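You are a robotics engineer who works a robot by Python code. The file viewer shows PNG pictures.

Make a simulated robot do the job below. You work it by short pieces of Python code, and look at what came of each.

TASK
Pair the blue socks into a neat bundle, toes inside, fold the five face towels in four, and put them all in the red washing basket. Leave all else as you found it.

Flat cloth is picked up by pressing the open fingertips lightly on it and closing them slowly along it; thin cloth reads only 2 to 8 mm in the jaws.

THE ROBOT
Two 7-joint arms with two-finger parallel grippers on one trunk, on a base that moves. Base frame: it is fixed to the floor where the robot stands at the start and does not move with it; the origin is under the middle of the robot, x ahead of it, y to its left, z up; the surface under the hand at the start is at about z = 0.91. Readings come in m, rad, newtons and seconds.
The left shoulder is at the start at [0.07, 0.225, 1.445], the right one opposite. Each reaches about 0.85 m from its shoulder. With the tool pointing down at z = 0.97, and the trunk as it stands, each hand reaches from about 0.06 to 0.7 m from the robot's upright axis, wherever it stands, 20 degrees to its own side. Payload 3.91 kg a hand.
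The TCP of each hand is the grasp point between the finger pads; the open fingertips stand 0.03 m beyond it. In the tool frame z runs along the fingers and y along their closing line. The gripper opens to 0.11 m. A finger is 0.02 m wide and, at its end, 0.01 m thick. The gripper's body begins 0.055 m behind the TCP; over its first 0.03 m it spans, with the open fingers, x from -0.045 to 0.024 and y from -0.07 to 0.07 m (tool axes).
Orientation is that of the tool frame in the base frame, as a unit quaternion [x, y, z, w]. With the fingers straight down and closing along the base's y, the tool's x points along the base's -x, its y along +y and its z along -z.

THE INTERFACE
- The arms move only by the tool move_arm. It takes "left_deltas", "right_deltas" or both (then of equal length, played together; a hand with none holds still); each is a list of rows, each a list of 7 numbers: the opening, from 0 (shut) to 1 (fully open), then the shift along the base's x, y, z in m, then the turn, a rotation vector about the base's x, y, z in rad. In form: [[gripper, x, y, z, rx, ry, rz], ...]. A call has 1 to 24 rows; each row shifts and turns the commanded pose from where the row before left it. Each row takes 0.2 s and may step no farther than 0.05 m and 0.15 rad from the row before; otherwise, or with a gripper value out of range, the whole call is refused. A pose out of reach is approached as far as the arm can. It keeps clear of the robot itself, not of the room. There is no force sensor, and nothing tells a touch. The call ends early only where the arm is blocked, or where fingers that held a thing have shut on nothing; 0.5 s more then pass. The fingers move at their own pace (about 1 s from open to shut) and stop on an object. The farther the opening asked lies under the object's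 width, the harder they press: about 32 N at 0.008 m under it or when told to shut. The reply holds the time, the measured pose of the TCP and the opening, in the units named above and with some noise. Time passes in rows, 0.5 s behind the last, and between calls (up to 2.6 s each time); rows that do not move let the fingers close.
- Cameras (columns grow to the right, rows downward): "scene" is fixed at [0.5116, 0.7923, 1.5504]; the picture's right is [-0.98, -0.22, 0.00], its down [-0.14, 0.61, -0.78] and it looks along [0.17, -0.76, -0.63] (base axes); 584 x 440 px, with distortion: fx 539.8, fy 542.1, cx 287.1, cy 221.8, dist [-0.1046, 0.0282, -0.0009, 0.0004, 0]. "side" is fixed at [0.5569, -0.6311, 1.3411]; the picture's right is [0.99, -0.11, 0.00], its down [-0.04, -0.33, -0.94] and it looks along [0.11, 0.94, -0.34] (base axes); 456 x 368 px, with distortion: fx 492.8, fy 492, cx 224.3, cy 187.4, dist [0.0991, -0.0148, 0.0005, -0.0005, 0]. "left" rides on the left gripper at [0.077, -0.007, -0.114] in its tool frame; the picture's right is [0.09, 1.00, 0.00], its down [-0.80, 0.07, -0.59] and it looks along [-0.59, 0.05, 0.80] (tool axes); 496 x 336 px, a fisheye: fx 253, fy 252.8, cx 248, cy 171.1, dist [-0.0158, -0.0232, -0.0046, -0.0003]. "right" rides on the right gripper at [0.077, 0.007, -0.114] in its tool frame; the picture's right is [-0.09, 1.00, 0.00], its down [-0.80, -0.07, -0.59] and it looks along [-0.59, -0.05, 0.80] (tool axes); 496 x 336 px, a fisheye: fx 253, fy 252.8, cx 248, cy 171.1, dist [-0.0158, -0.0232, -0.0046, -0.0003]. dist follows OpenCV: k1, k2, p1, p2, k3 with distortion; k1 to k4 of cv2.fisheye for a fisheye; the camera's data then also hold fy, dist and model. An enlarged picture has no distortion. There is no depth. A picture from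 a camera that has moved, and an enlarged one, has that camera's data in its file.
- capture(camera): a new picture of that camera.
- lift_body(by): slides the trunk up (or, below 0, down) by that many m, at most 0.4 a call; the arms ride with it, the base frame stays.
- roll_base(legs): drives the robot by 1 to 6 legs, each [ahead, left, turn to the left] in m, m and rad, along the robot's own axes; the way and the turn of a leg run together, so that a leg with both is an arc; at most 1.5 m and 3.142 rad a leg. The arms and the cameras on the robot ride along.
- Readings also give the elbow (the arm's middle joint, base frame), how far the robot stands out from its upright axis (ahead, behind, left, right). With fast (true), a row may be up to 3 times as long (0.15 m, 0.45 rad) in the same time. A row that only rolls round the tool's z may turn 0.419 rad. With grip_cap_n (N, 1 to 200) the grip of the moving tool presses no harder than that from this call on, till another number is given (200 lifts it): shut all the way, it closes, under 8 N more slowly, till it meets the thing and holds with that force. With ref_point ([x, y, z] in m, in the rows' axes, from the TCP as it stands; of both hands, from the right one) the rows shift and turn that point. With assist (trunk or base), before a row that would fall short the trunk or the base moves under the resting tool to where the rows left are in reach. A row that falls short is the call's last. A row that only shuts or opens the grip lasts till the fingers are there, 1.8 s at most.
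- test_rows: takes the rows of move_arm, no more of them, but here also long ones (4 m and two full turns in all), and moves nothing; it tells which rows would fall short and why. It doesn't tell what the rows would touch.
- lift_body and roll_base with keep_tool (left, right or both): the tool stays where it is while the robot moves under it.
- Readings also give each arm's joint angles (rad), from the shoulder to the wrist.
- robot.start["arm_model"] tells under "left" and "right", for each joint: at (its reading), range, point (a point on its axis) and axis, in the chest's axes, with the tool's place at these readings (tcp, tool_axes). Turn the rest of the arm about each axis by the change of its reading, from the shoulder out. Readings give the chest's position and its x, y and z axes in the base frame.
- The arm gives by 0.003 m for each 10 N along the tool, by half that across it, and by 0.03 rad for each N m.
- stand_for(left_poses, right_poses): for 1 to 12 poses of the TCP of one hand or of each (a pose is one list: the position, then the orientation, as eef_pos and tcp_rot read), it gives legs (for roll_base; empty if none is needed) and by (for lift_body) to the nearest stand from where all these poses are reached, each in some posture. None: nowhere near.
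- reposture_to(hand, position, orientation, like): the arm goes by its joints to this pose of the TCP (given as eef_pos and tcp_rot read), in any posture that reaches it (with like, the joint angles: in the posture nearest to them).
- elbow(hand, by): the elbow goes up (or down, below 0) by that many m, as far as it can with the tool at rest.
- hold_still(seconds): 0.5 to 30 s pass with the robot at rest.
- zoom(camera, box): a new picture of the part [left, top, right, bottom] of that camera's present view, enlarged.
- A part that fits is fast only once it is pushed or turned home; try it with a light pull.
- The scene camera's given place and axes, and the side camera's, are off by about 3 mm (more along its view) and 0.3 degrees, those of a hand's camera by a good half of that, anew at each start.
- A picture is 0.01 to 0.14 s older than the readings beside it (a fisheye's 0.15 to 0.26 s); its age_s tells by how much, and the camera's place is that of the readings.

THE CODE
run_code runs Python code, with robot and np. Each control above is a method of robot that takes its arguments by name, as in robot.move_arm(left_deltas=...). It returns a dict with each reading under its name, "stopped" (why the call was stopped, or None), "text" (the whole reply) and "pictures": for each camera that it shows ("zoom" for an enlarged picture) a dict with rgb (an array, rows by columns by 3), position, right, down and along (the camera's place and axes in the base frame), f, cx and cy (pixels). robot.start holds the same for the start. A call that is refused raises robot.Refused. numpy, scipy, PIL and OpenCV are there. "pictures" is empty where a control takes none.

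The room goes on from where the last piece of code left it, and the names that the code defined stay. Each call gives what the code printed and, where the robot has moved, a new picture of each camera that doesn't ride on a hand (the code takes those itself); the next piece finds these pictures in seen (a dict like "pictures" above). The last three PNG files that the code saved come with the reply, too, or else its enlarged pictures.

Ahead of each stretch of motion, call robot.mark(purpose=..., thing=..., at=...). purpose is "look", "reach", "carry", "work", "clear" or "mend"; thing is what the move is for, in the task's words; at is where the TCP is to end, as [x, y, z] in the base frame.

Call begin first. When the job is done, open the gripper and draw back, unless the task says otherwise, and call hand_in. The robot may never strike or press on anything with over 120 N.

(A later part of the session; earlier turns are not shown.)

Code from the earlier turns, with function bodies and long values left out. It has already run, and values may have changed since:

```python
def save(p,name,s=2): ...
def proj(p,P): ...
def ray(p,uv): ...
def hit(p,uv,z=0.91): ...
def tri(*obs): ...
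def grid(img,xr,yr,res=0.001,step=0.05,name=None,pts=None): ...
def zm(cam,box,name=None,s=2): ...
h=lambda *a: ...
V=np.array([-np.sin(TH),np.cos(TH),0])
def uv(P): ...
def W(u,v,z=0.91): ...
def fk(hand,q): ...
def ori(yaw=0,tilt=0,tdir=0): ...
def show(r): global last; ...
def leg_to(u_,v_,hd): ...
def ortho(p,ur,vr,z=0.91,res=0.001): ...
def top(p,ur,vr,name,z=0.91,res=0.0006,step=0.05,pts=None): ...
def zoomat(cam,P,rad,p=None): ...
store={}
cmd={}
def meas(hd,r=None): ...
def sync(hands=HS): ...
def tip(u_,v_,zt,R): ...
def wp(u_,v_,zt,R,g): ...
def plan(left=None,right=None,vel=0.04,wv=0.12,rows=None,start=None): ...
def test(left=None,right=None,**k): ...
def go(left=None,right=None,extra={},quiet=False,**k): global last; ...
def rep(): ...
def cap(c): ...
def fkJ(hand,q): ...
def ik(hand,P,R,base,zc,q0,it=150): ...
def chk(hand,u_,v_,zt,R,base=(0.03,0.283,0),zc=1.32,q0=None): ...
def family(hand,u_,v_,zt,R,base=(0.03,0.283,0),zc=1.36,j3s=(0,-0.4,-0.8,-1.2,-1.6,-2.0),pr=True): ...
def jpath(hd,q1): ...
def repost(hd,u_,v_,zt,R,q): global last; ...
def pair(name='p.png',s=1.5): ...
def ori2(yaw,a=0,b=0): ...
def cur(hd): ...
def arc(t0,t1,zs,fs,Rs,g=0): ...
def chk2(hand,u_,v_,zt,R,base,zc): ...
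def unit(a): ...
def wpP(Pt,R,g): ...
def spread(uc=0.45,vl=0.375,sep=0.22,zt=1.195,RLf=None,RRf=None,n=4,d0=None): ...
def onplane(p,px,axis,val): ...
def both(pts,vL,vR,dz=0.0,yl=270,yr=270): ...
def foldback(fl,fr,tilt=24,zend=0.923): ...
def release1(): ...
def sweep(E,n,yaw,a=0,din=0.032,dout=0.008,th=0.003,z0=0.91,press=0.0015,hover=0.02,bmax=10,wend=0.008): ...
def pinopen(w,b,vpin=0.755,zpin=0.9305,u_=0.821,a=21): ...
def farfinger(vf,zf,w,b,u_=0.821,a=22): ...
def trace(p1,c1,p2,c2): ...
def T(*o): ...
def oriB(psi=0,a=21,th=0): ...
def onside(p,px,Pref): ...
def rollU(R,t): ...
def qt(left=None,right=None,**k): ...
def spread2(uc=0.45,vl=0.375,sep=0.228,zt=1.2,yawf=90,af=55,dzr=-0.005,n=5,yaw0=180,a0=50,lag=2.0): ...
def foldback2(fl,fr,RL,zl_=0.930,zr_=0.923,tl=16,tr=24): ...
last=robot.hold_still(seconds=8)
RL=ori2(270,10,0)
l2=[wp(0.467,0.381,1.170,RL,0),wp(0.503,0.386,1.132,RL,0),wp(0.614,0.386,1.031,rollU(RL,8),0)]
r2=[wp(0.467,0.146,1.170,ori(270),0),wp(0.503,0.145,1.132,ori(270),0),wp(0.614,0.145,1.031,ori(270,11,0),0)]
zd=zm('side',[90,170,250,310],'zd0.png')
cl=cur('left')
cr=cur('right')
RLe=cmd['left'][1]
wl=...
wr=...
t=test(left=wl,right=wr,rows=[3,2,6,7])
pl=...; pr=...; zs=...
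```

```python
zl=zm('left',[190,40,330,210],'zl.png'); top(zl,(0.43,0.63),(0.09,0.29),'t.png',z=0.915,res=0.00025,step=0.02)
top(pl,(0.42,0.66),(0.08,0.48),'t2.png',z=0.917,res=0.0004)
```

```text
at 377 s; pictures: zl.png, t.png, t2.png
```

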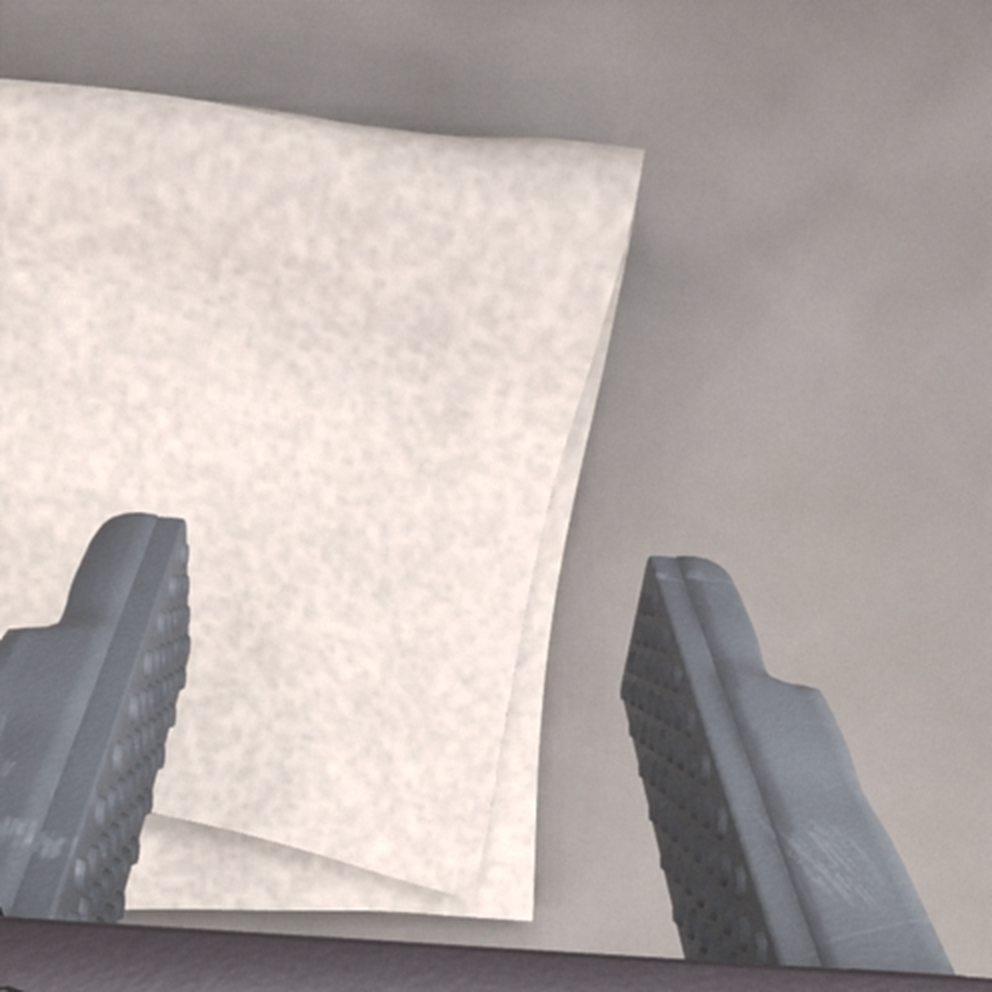

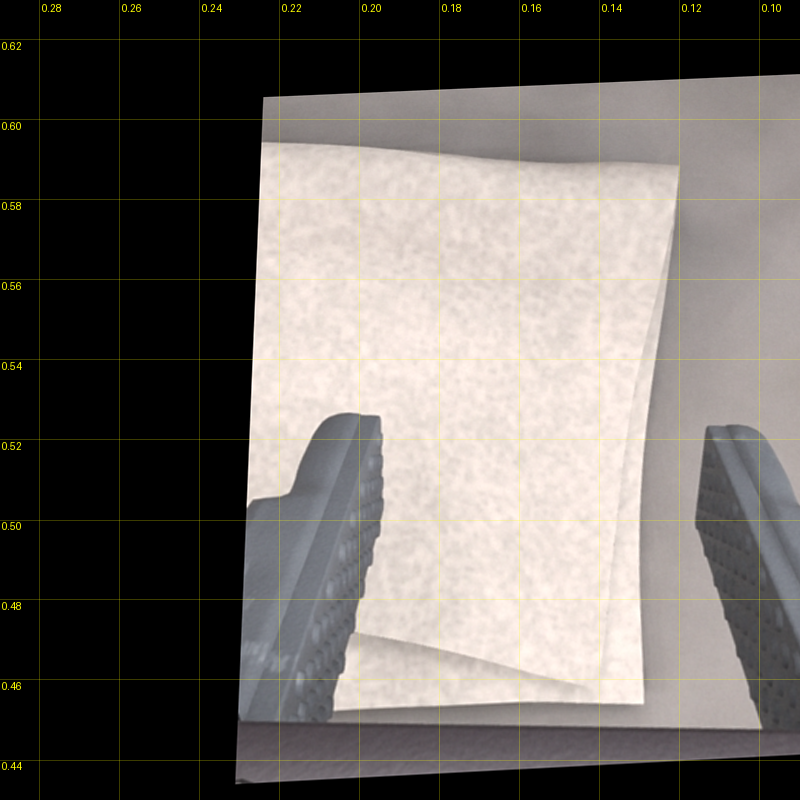

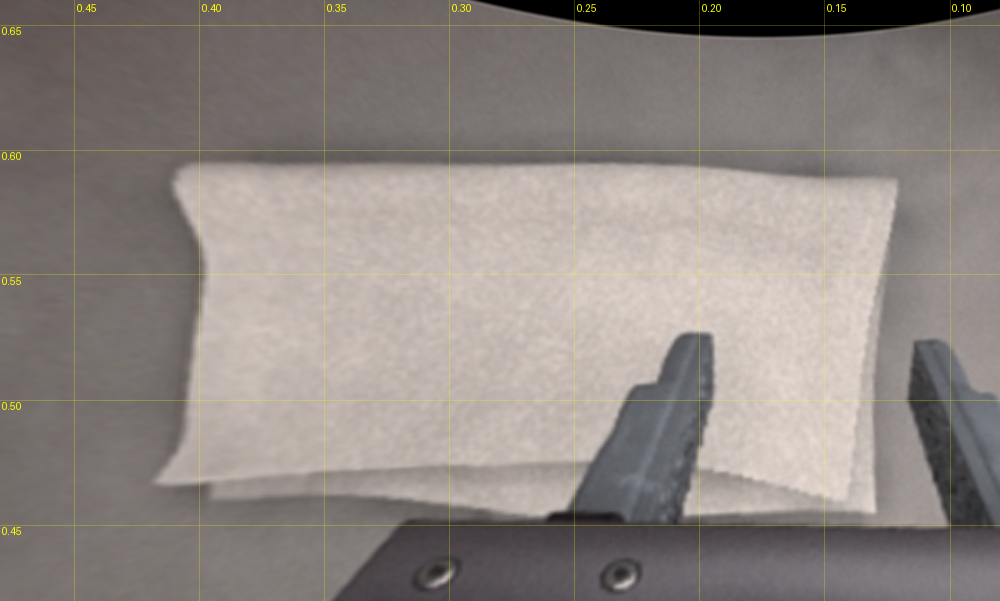

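```python
ws=sweep((0.533,0.128),(0.04,1),178,a=21,din=0.046,th=0.007)
assert 'every row' in qt(left=ws)
robot.mark(purpose='reach',thing='white face towel',at=ws[-1][0].tolist())
go(left=ws+[ws[-1]],rows=[2,2,3,4,1])
w=last['left_gripper_width']; assert 0.0055<w<0.018,w
c=cur('left')
up=[wp(c[0]+0.002,c[1]+0.015,0.99,ori2(179,21,-4),0),wp(0.55,0.24,1.11,oriB(0,21,0),0),wp(0.60,0.35,1.235,oriB(0,21,0),0),wp(0.66,0.46,1.305,oriB(0,21,0),0)]
t=test(left=up,rows=[3,4,5,5])
if 'every row' in t['text']:
    robot.mark(purpose='carry',thing='white face towel',at=up[-1][0].tolist())
    go(left=up,rows=[3,4,5,5])
    last=robot.hold_still(seconds=2)
    zs=zm('scene',[60,60,330,345],'zs.png'); zd=zm('side',[150,0,330,170],'zd.png'); zl=zm('left',[170,50,330,210],'zl.png')
```

```text
t=379.7 zc=1.331
 l tip=[0.5345, 0.1675, 0.9187] err_mm=[-0.4, -2.3, 1.4] dR=0.009 w=0.0072 q=[1.7, -0.05, -2.22, 1.48, -1.19, -0.12, 0.3] elb=[0.45, 0.36, 1.36]
 r tip=[0.4697, -0.0323, 1.1094] err_mm=[-0.3, -2.3, -0.6] dR=0.003 w=0.0474 q=[1.8, 0.97, -2.11, 1.47, -0.58, 1.14, -2.39] elb=[0.12, -0.22, 1.36]
N 17 every row is in reach
t=384.2 zc=1.330
 l tip=[0.659, 0.4584, 1.3042] err_mm=[-1.0, -1.5, -0.8] dR=0.004 w=0.0069 q=[2.75, 0.85, -2.38, 1.68, -1.47, 0.39, -0.62] elb=[0.34, 0.66, 1.52]
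 r tip=[0.4704, -0.0301, 1.1098] err_mm=[0.4, -0.1, -0.2] dR=0.004 w=0.0474 q=[1.8, 0.97, -2.11, 1.47, -0.58, 1.14, -2.39] elb=[0.12, -0.22, 1.36]
at 387 s; pictures: scene, side, zs.png, zd.png, zl.png
```

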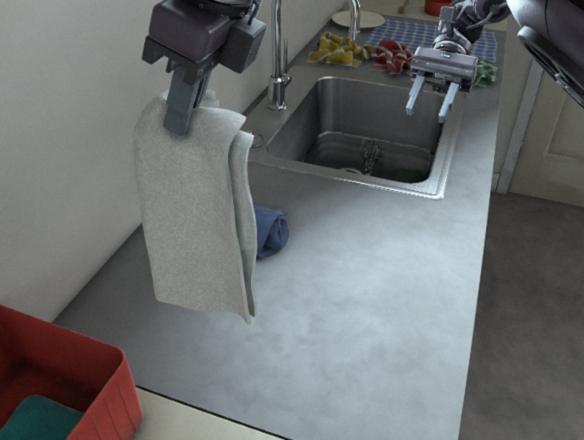

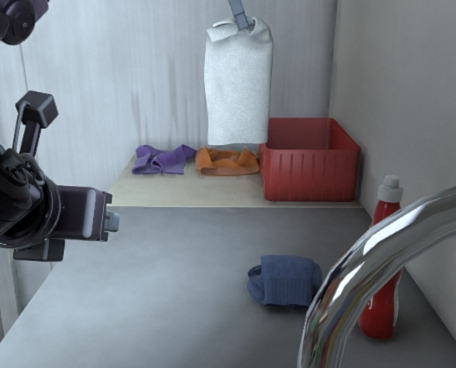

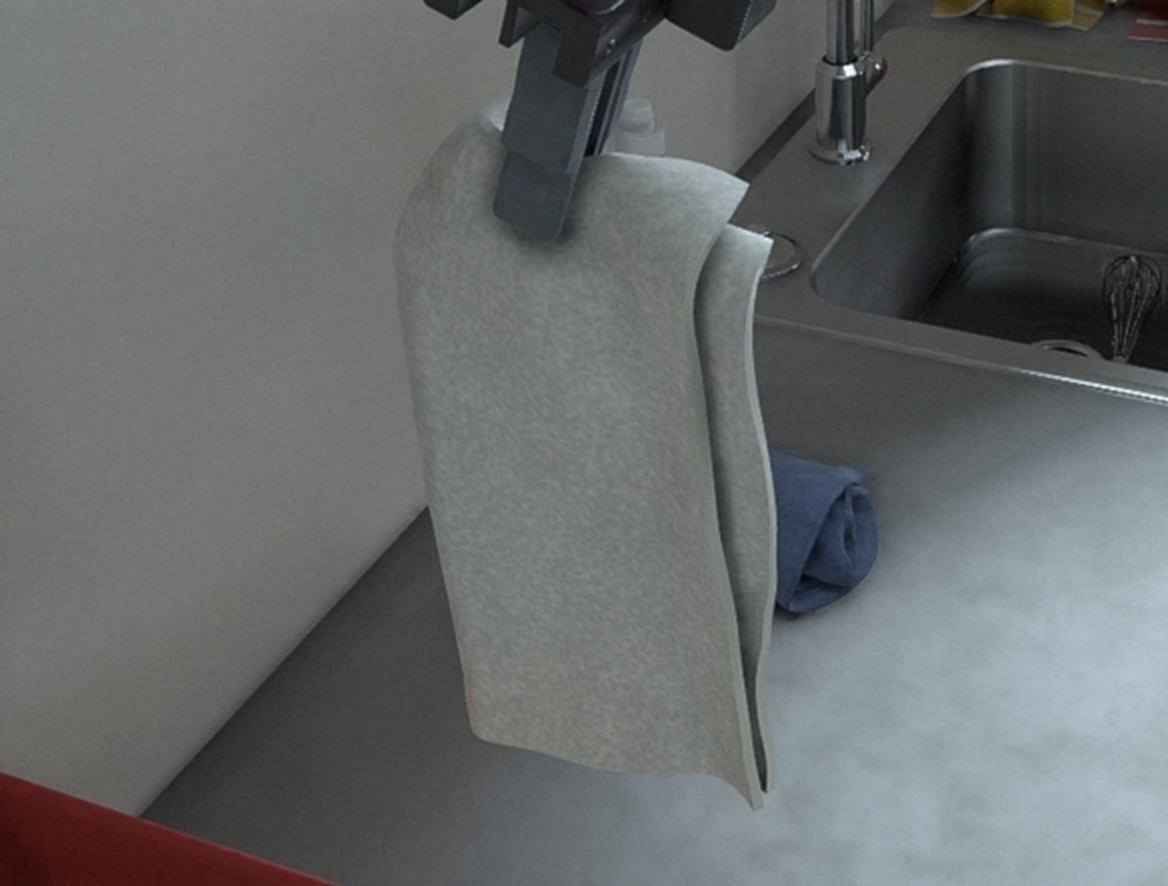

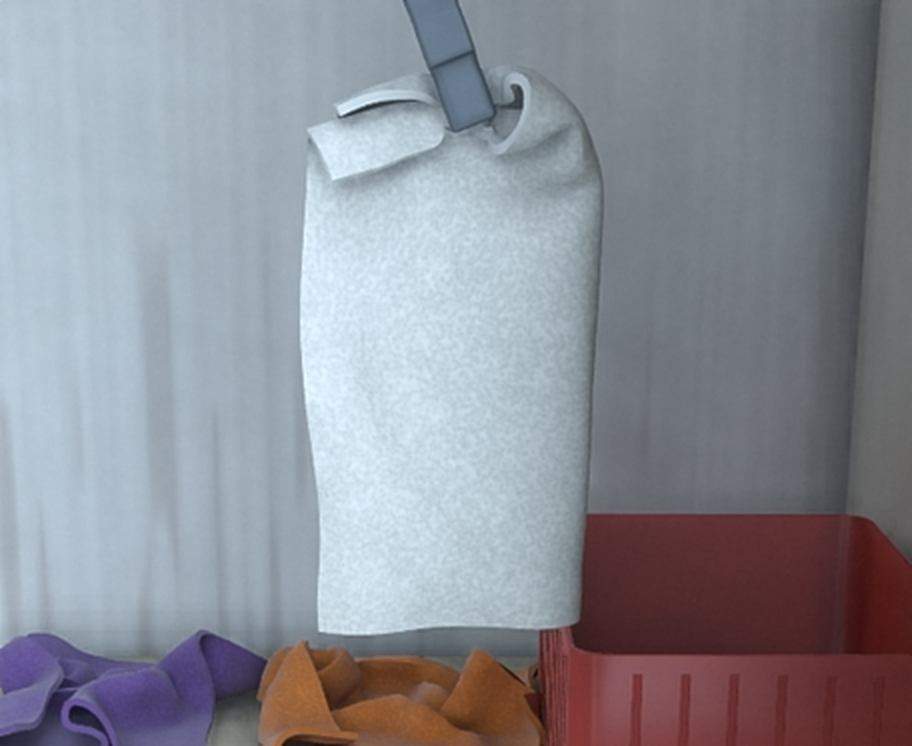

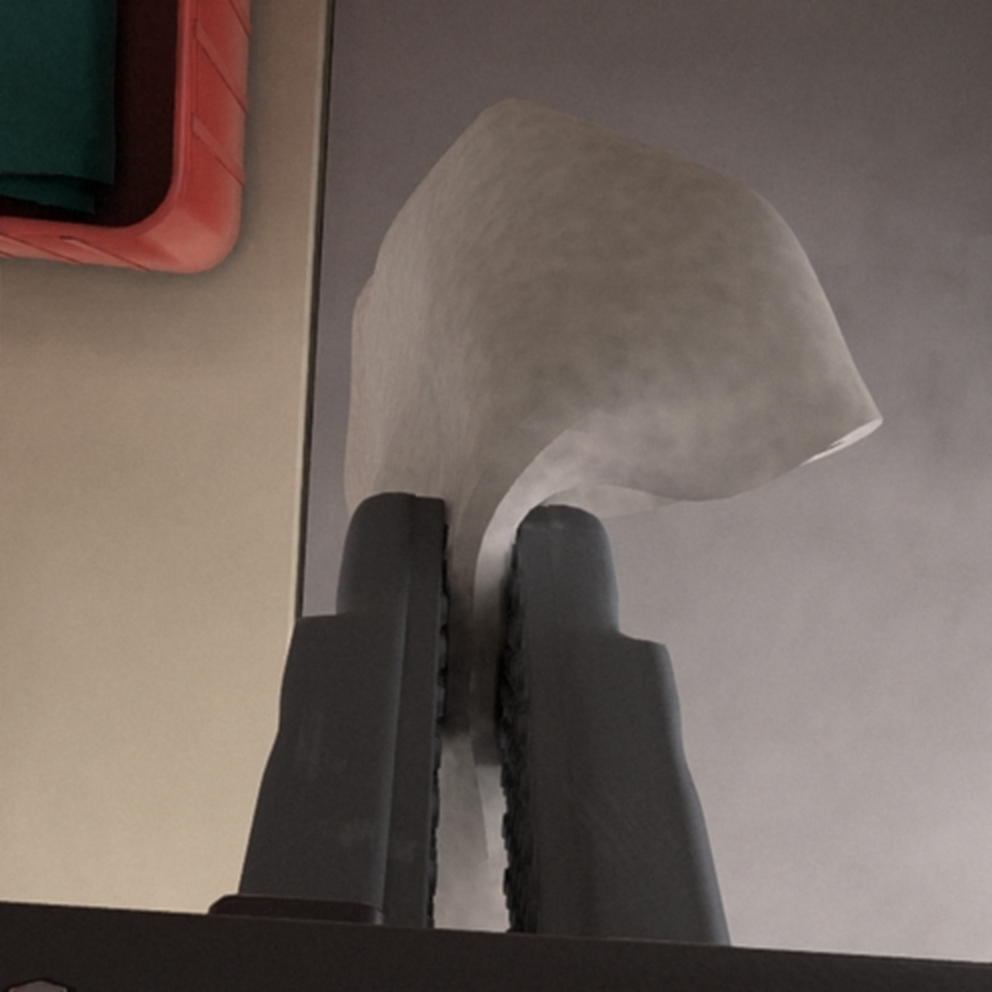

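```python
print('bot open'); T((zs,h(768,793)),(zd,h(318,632))); T((zs,h(757,808)),(zd,h(318,632)))
print('bot crease'); T((zs,h(472,732)),(zd,h(580,620)))
print('hook top layer'); T((zs,h(748,186)),(zd,h(335,104)))
print(onplane(zd,h(333,181),V,0.43))
```

```text
bot open
[0.5891 0.4698 1.0719] [1. 1.]
[0.5897 0.4769 1.0703] [2. 2.]
bot crease
[0.7138 0.481  1.0738] [2.1 2.1]
hook top layer
[0.5982 0.4427 1.3147] [1.1 1.1]
[0.5984 0.43   1.2839]
at 387 s; pictures: none, as the robot has not moved
```

```python
zf=0.93; ve=0.708
lay=[wp(0.745,0.55,1.312,oriB(-1,25,0),0),wp(0.805,0.67,1.285,oriB(-3,27,0),0),wp(0.818,ve-0.010,zf+0.275,oriB(-4,23,0),0),wp(0.82,ve-0.019,zf+0.232,oriB(-4,21,0),0),wp(0.82,ve-0.052,zf+0.195,oriB(-2,21,-4),0),wp(0.82,ve-0.113,zf+0.129,oriB(0,21,-6),0)]
fb=[wp(0.82,0.603,zf+0.10,oriB(0,21,4),0),wp(0.82,0.63,zf+0.065,oriB(0,21,14),0),wp(0.82,0.662,zf+0.024,oriB(0,21,20),0)]
rows=[4,5,4,3,3,4]
a1=qt(left=lay,rows=rows); a2=qt(left=lay+fb); print(a1[:150],a2[:150])
if 'every row' in a1:
    robot.mark(purpose='carry',thing='white face towel',at=lay[-1][0].tolist())
    go(left=lay,rows=rows)
    pl=cap('left'); save(pl,'l.png'); top(pl,(0.70,0.95),(0.52,0.90),'t.png',z=0.936,res=0.0004); zs=zm('scene',[0,280,160,440],'zs.png')
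```

```text
every row is in reach every row is in reach
t=394.0 zc=1.331
 l tip=[0.8198, 0.5942, 1.0584] err_mm=[-0.2, -0.7, -0.6] dR=0.006 w=0.0069 q=[1.87, 0.95, -2.12, 1.03, -1.09, 0.06, -1.13] elb=[0.43, 0.64, 1.38]
 r tip=[0.471, -0.0299, 1.1098] err_mm=[1.0, 0.2, -0.2] dR=0.004 w=0.0474 q=[1.8, 0.97, -2.11, 1.47, -0.58, 1.14, -2.39] elb=[0.12, -0.22, 1.36]
at 394 s; pictures: scene, side, l.png, t.png, zs.png
```

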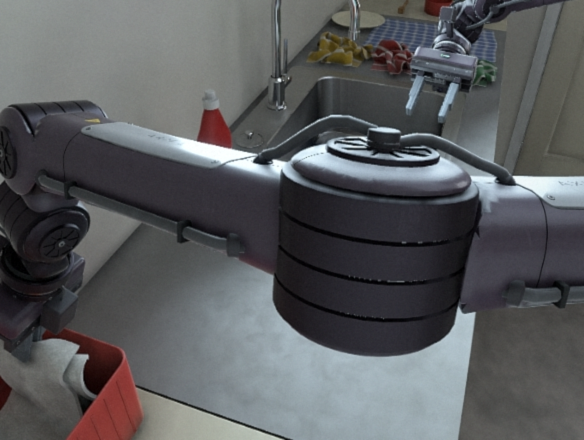

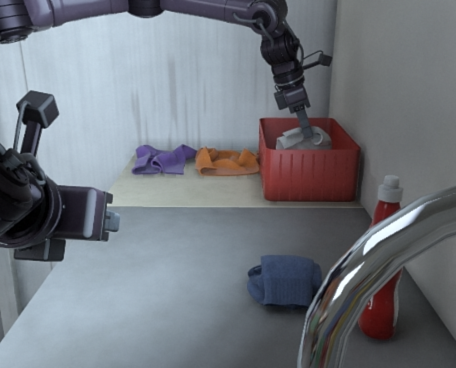

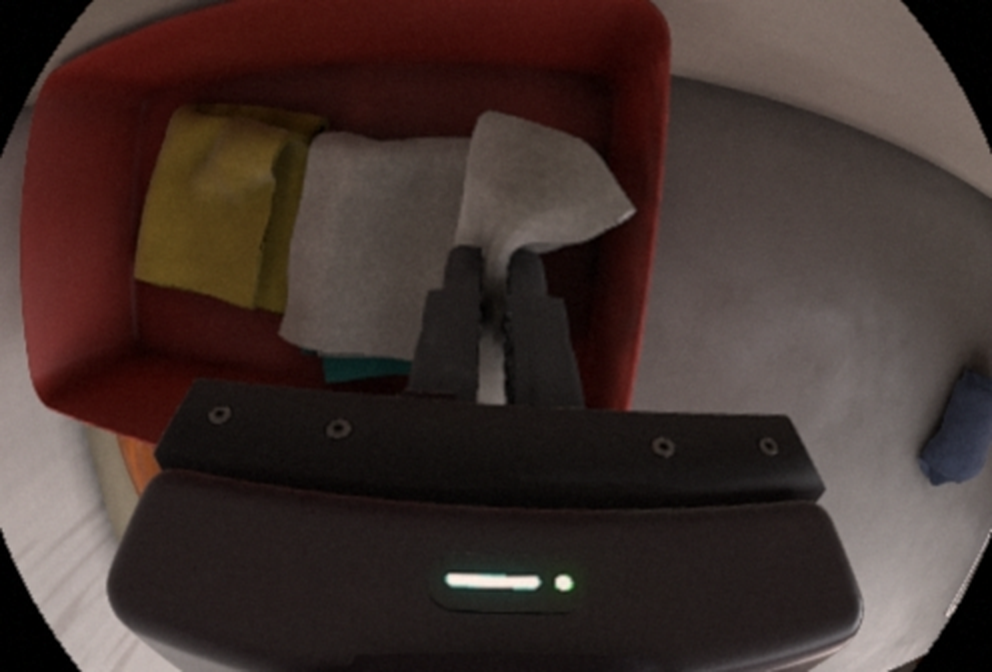

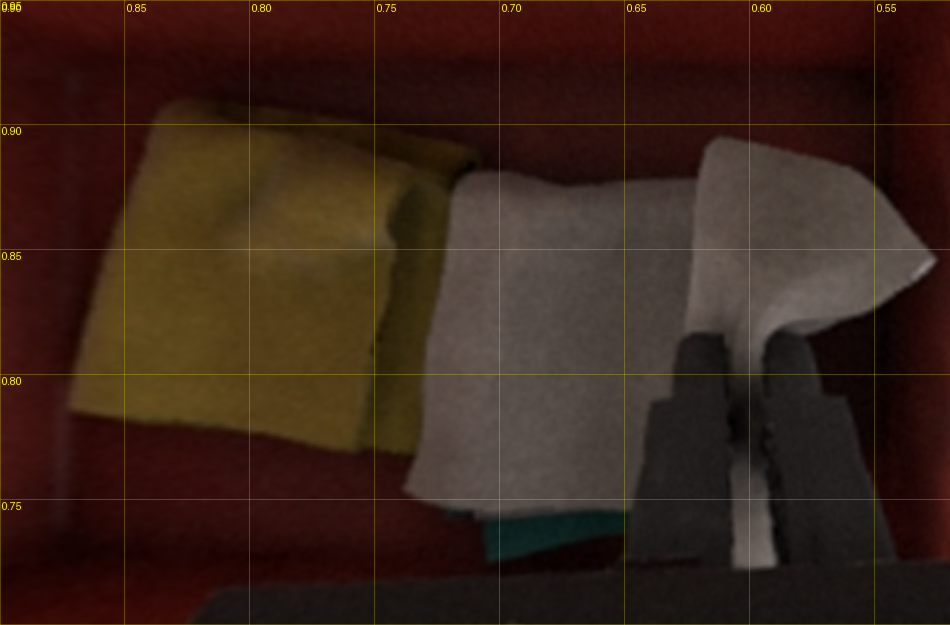

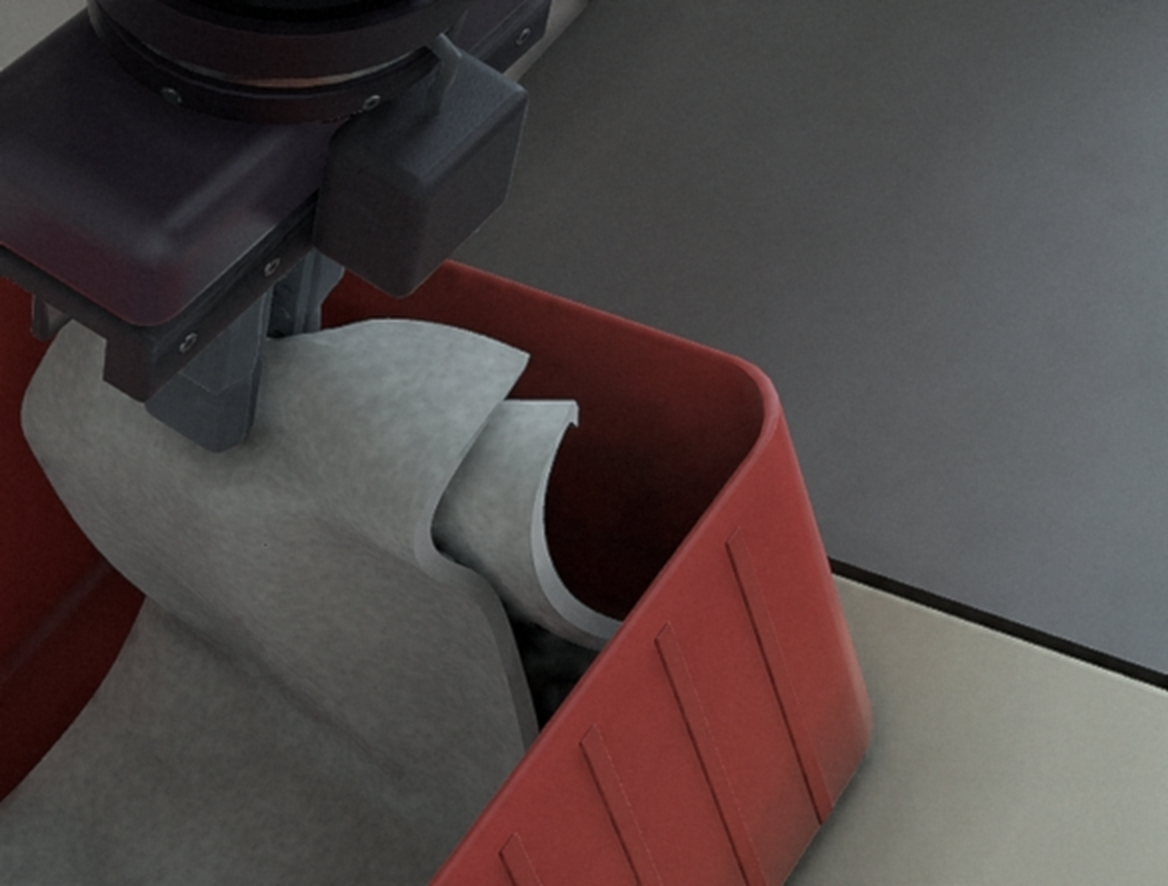

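```python
fb=[wp(0.82,0.612,1.032,oriB(-1,21,5),0),wp(0.82,0.648,0.997,oriB(-2,21,14),0),wp(0.82,0.687,0.954,oriB(-3,22,19),0)]
t=test(left=fb,rows=[2,3,4])
if 'every row' in t['text']:
    robot.mark(purpose='work',thing='white face towel',at=fb[-1][0].tolist())
    go(left=fb,rows=[2,3,4])
    pl=cap('left'); save(pl,'l.png'); zl=zm('left',[160,30,390,230],'zl.png')
```

```text
N 9 every row is in reach
t=396.3 zc=1.331
 l tip=[0.8206, 0.6871, 0.9542] err_mm=[0.4, 0.2, 0.1] dR=0.010 w=0.0069 q=[1.39, 0.92, -2.07, 0.38, -0.63, 0.84, -1.25] elb=[0.44, 0.64, 1.29]
 r tip=[0.4705, -0.0298, 1.11] err_mm=[0.5, 0.2, 0.0] dR=0.003 w=0.0474 q=[1.8, 0.97, -2.11, 1.47, -0.58, 1.14, -2.39] elb=[0.12, -0.22, 1.36]
at 397 s; pictures: scene, side, l.png, zl.png
```

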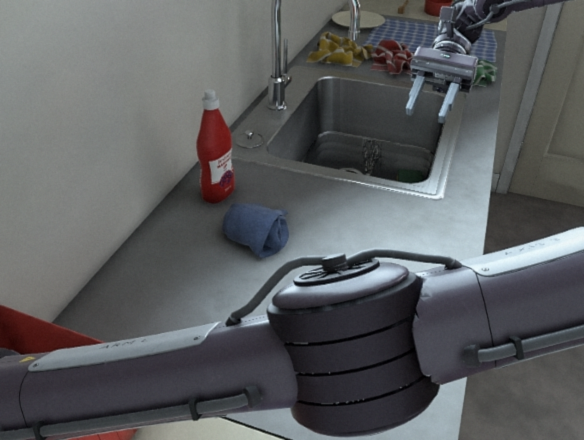

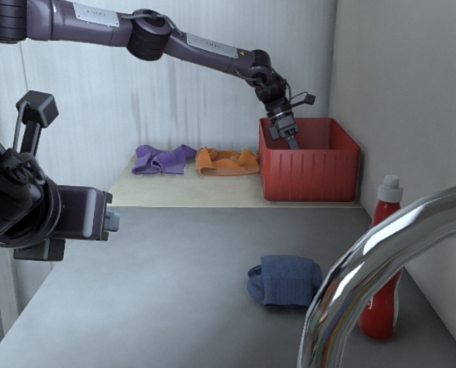

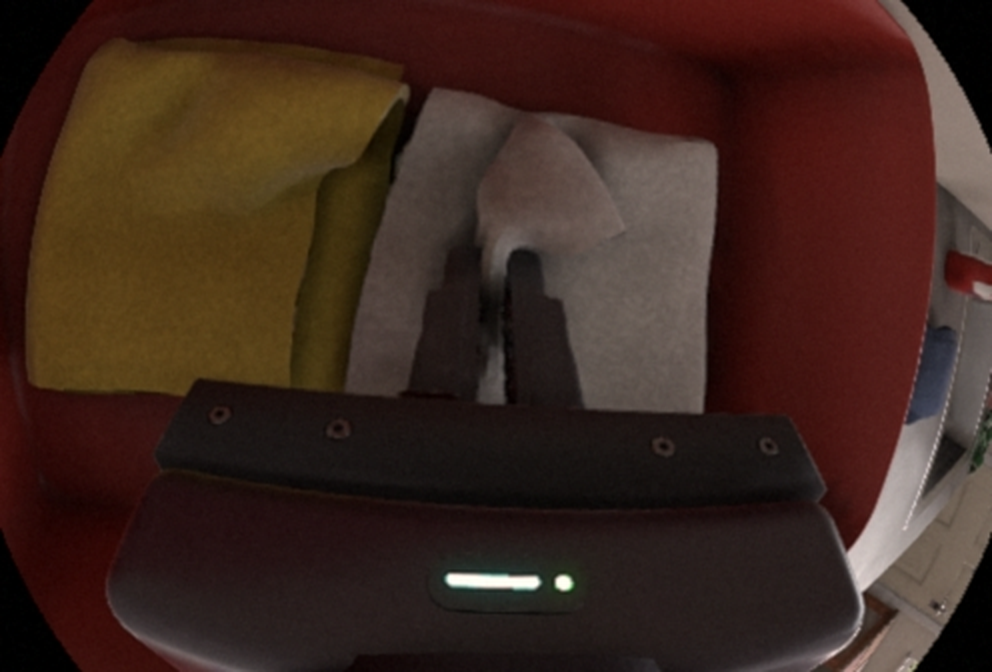

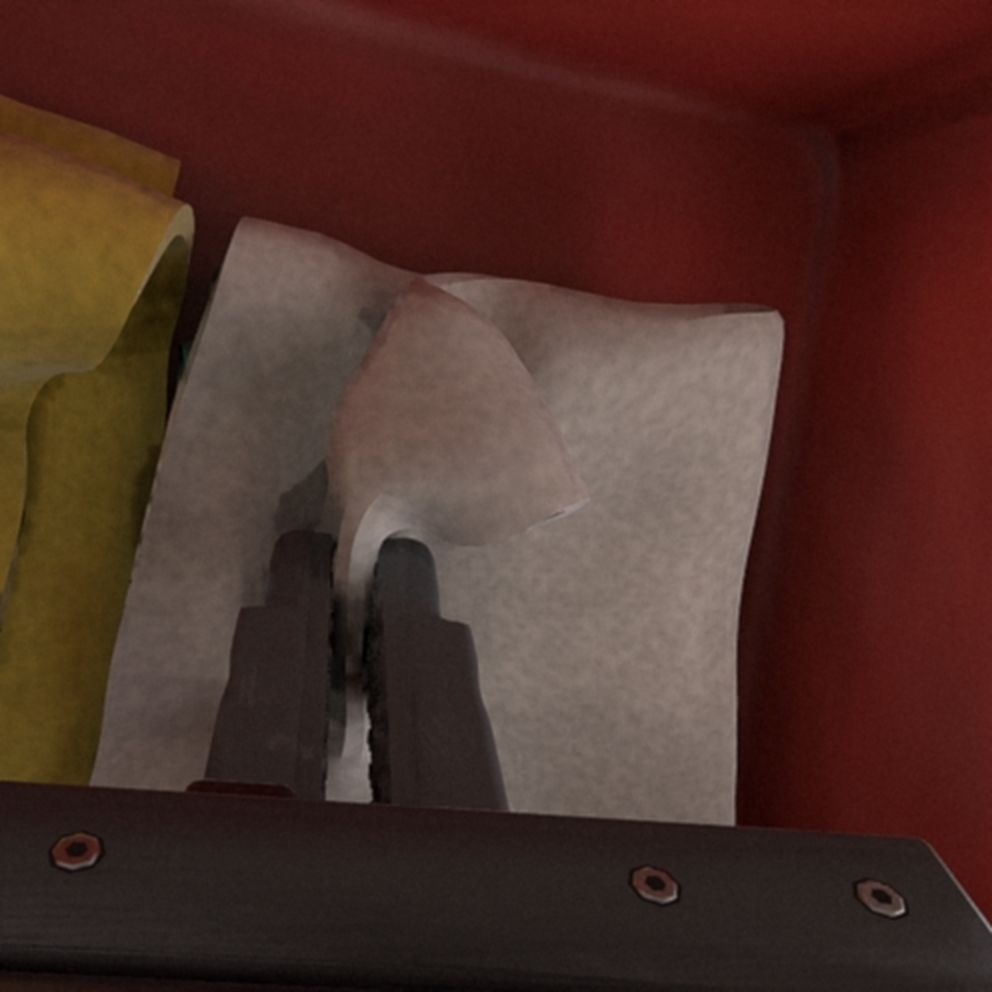

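```python
rl=[wp(0.82,0.699,0.959,oriB(-3,22,16),0.036),wp(0.817,0.719,0.985,oriB(-2,22,11),0.048),wp(0.805,0.72,1.045,oriB(0,21,4),0.05),wp(0.785,0.705,1.10,oriB(0,20,-2),0.046)]
t=test(left=rl,rows=[3,2,2,2])
if 'every row' in t['text']:
    robot.mark(purpose='clear',thing='white face towel',at=rl[-1][0].tolist())
    go(left=rl,rows=[3,2,2,2])
    pl=cap('left'); save(pl,'l.png'); zl=zm('left',[180,20,380,220],'zl.png'); top(pl,(0.70,0.95),(0.54,0.92),'t.png',z=0.945,res=0.0004)
```

```text
N 9 every row is in reach
t=399.2 zc=1.331
 l tip=[0.7846, 0.7053, 1.099] err_mm=[-0.4, 0.5, -1.0] dR=0.005 w=0.0477 q=[2.02, 1.18, -2.13, 0.98, -1.2, 0.14, -1.41] elb=[0.39, 0.7, 1.38]
 r tip=[0.4714, -0.0293, 1.1099] err_mm=[1.3, 0.7, -0.1] dR=0.004 w=0.0474 q=[1.8, 0.97, -2.11, 1.47, -0.58, 1.14, -2.39] elb=[0.12, -0.22, 1.36]
at 399 s; pictures: scene, side, l.png, zl.png, t.png
```

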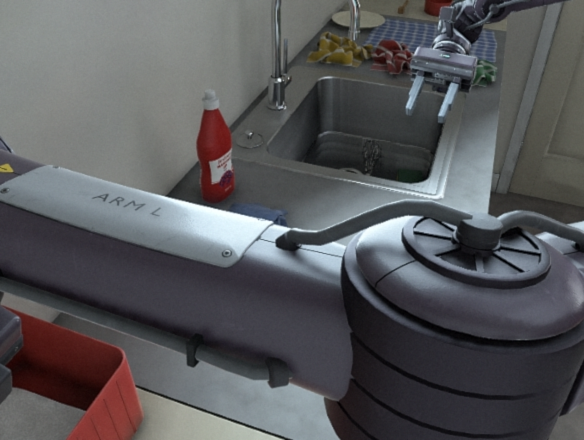

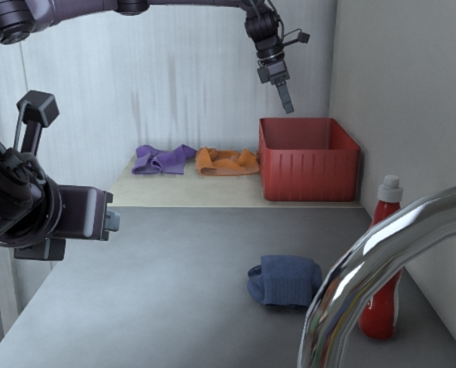

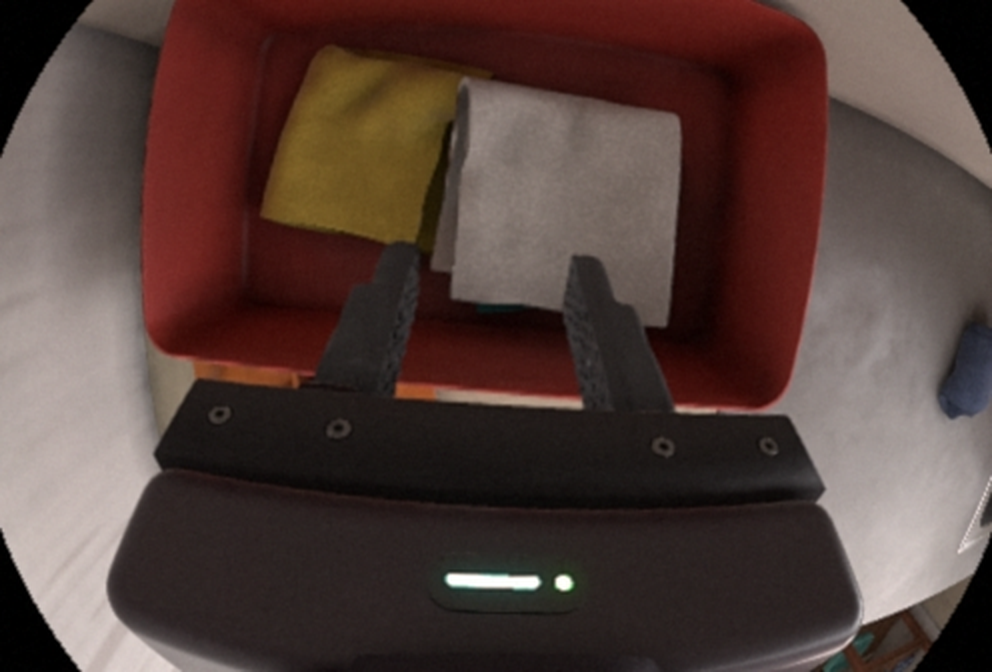

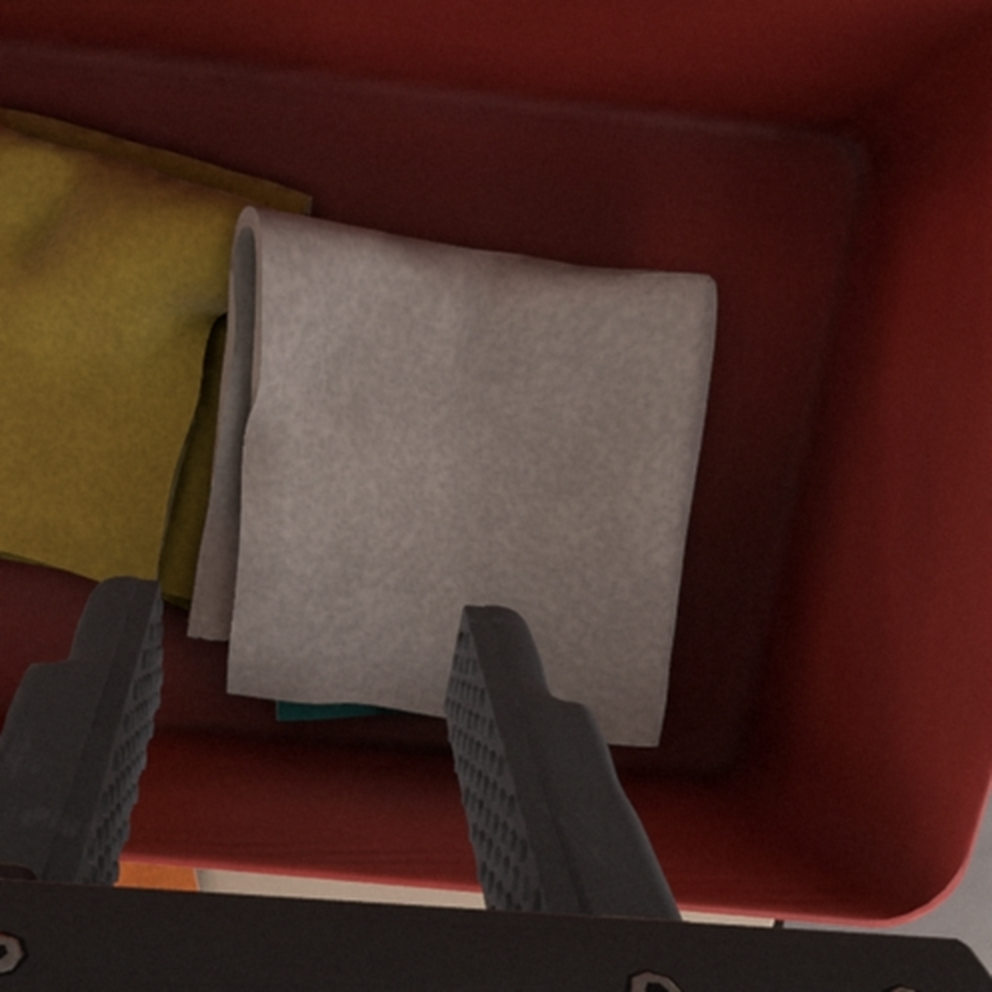

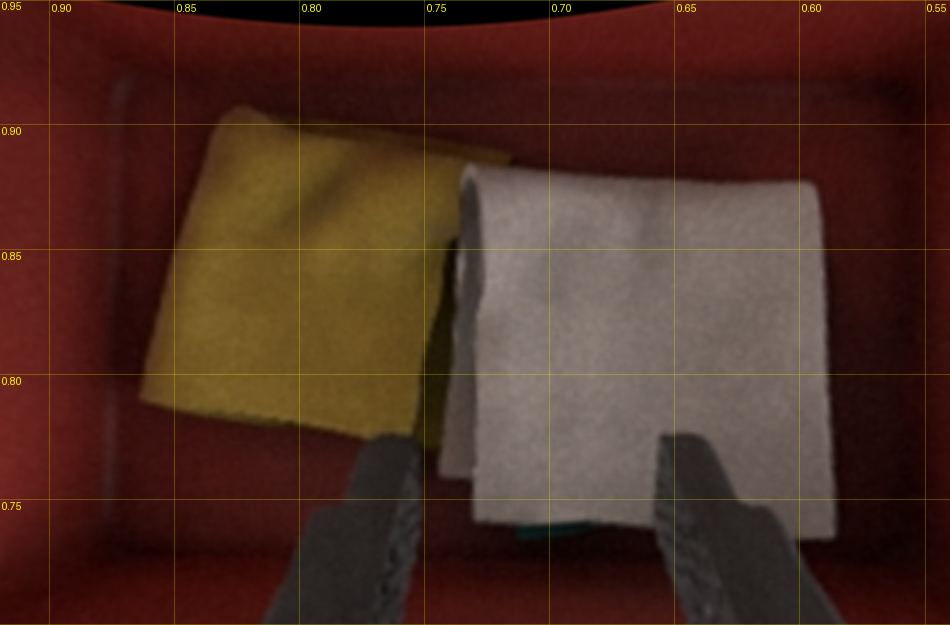

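```python
ap1=[wp(0.68,0.74,1.10,ori2(180,16,0),0.042),wp(0.58,0.76,1.07,ori2(178,11,-1),0.04)]
ap2=[wp(0.505,0.758,1.0,ori2(177,6,-3),0.04),wp(0.491,0.757,0.95,ori2(177,4,-3),0.04)]
t=test(left=ap1+ap2,rows=[3,3,3,2])
if 'every row' in t['text']:
    robot.mark(purpose='reach',thing='purple face towel',at=wp(0.49,0.772,0.912,ori2(177,4,0),0)[0].tolist())
    go(left=ap1,rows=[3,3])
    pl=cap('left'); zo=zm('left',[90,40,270,220],'zo.png'); store['or2']=zo; store['or2L']=pl; save(pl,'l0.png')
    go(left=ap2,rows=[3,2])
    pl=cap('left'); store['or3L']=pl; store['or3']=zm('left',[100,0,300,120]); zl=zm('left',[170,60,330,220],'zl.png')
```

```text
N 11 left hand would fall short: row 4, 5, 6, 7, 8 (row 4: joint 3, 5 at its end (1 is at the shoulder); short by 0.023 m and 0.017 rad; another posture of the arm reaches the last pose; with assist the robot looks for a place from which the rows are in reach)
at 399 s; pictures: scene, side
```

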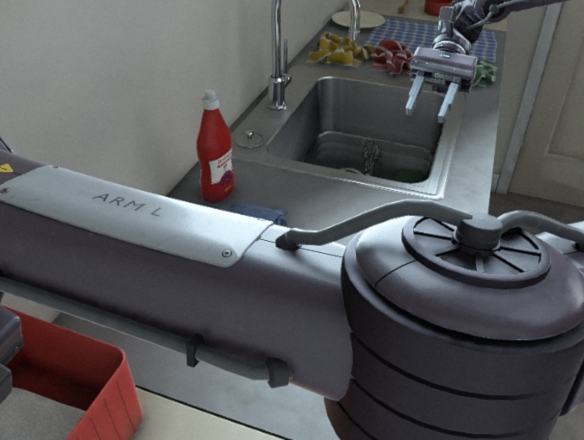

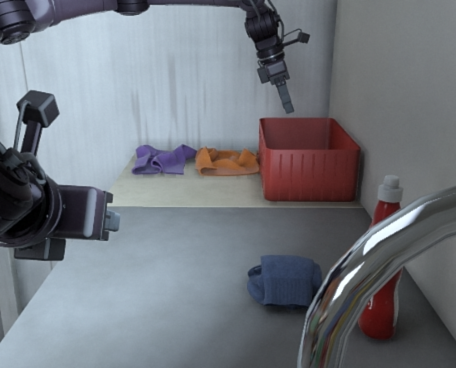

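```python
for a1_,b1_,z1 in ((16,8,1.05),(16,-10,1.05),(22,0,1.05),(22,8,1.03),(10,10,1.03),(16,0,1.02),(24,-8,1.03)):
  for af_ in (4,12):
    ap1=[wp(0.68,0.73,1.085,ori2(180,20,b1_/2),0.042),wp(0.58,0.755,z1,ori2(178,a1_,b1_),0.04)]
    ap2=[wp(0.505,0.758,0.985,ori2(177,(af_+a1_)/2,b1_/2-2),0.04),wp(0.491,0.757,0.95,ori2(177,af_,-3),0.04)]
    ws=sweep((0.491,0.746),(0.05,1),177,a=af_)
    print(a1_,b1_,z1,af_,qt(left=ap1+ap2+ws[1:],rows=[3,3,3,2,2,2,2])[:130])
```

```text
16 8 1.05 4 every row is in reach
16 8 1.05 12 every row is in reach
16 -10 1.05 4 every row is in reach
16 -10 1.05 12 every row is in reach
22 0 1.05 4 every row is in reach
22 0 1.05 12 every row is in reach
22 8 1.03 4 every row is in reach
22 8 1.03 12 every row is in reach
10 10 1.03 4 every row is in reach
10 10 1.03 12 every row is in reach
16 0 1.02 4 every row is in reach
16 0 1.02 12 every row is in reach
24 -8 1.03 4 every row is in reach
24 -8 1.03 12 every row is in reach
at 399 s; pictures: scene, side
```

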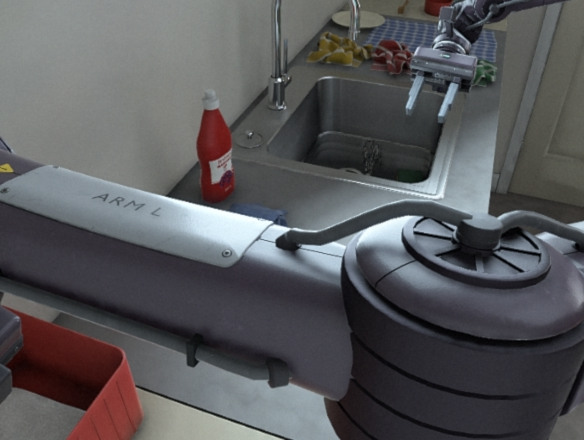

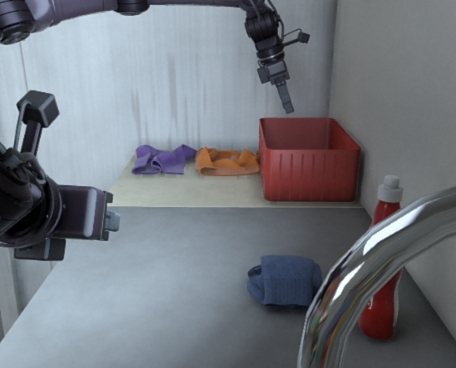

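```python
a0=8
ap1=[wp(0.68,0.73,1.085,ori2(180,20,-2),0.042),wp(0.58,0.755,1.05,ori2(178,20,-4),0.04)]
ap2=[wp(0.505,0.758,0.985,ori2(177,13,-4),0.04),wp(0.491,0.757,0.945,ori2(177,a0,-3),0.04)]
assert 'every row' in qt(left=ap1+ap2,rows=[3,3,3,2])
robot.mark(purpose='reach',thing='purple face towel',at=wp(0.49,0.772,0.912,ori2(177,a0,0),0)[0].tolist())
go(left=ap1,rows=[3,3])
pl=cap('left'); zo=zm('left',[90,20,290,220],'zo.png'); store['or2']=zo; store['or2L']=pl; save(pl,'l0.png')
go(left=ap2,rows=[3,2])
pl=cap('left'); store['or3L']=pl; store['or3']=zm('left',[100,0,300,120]); zl=zm('left',[170,60,330,220],'zl.png')
```

```text
t=401.1 zc=1.330
 l tip=[0.5803, 0.7539, 1.0496] err_mm=[0.3, -0.9, -0.4] dR=0.008 w=0.0417 q=[1.94, 1.97, -1.8, 1.78, -1.36, -0.22, -1.47] elb=[0.2, 0.78, 1.29]
 r tip=[0.4717, -0.0297, 1.1095] err_mm=[1.8, 0.4, -0.5] dR=0.004 w=0.0474 q=[1.8, 0.96, -2.11, 1.46, -0.58, 1.15, -2.39] elb=[0.12, -0.22, 1.36]
t=402.5 zc=1.330
 l tip=[0.4904, 0.7567, 0.9446] err_mm=[-0.4, -0.2, -0.4] dR=0.006 w=0.0417 q=[1.62, 2.01, -1.91, 1.83, -1.16, -0.16, -1.48] elb=[0.17, 0.79, 1.32]
 r tip=[0.4714, -0.0293, 1.1097] err_mm=[1.4, 0.7, -0.3] dR=0.004 w=0.0474 q=[1.8, 0.96, -2.11, 1.46, -0.58, 1.15, -2.39] elb=[0.12, -0.22, 1.36]
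at 402 s; pictures: scene, side, zo.png, l0.png, zl.png
```

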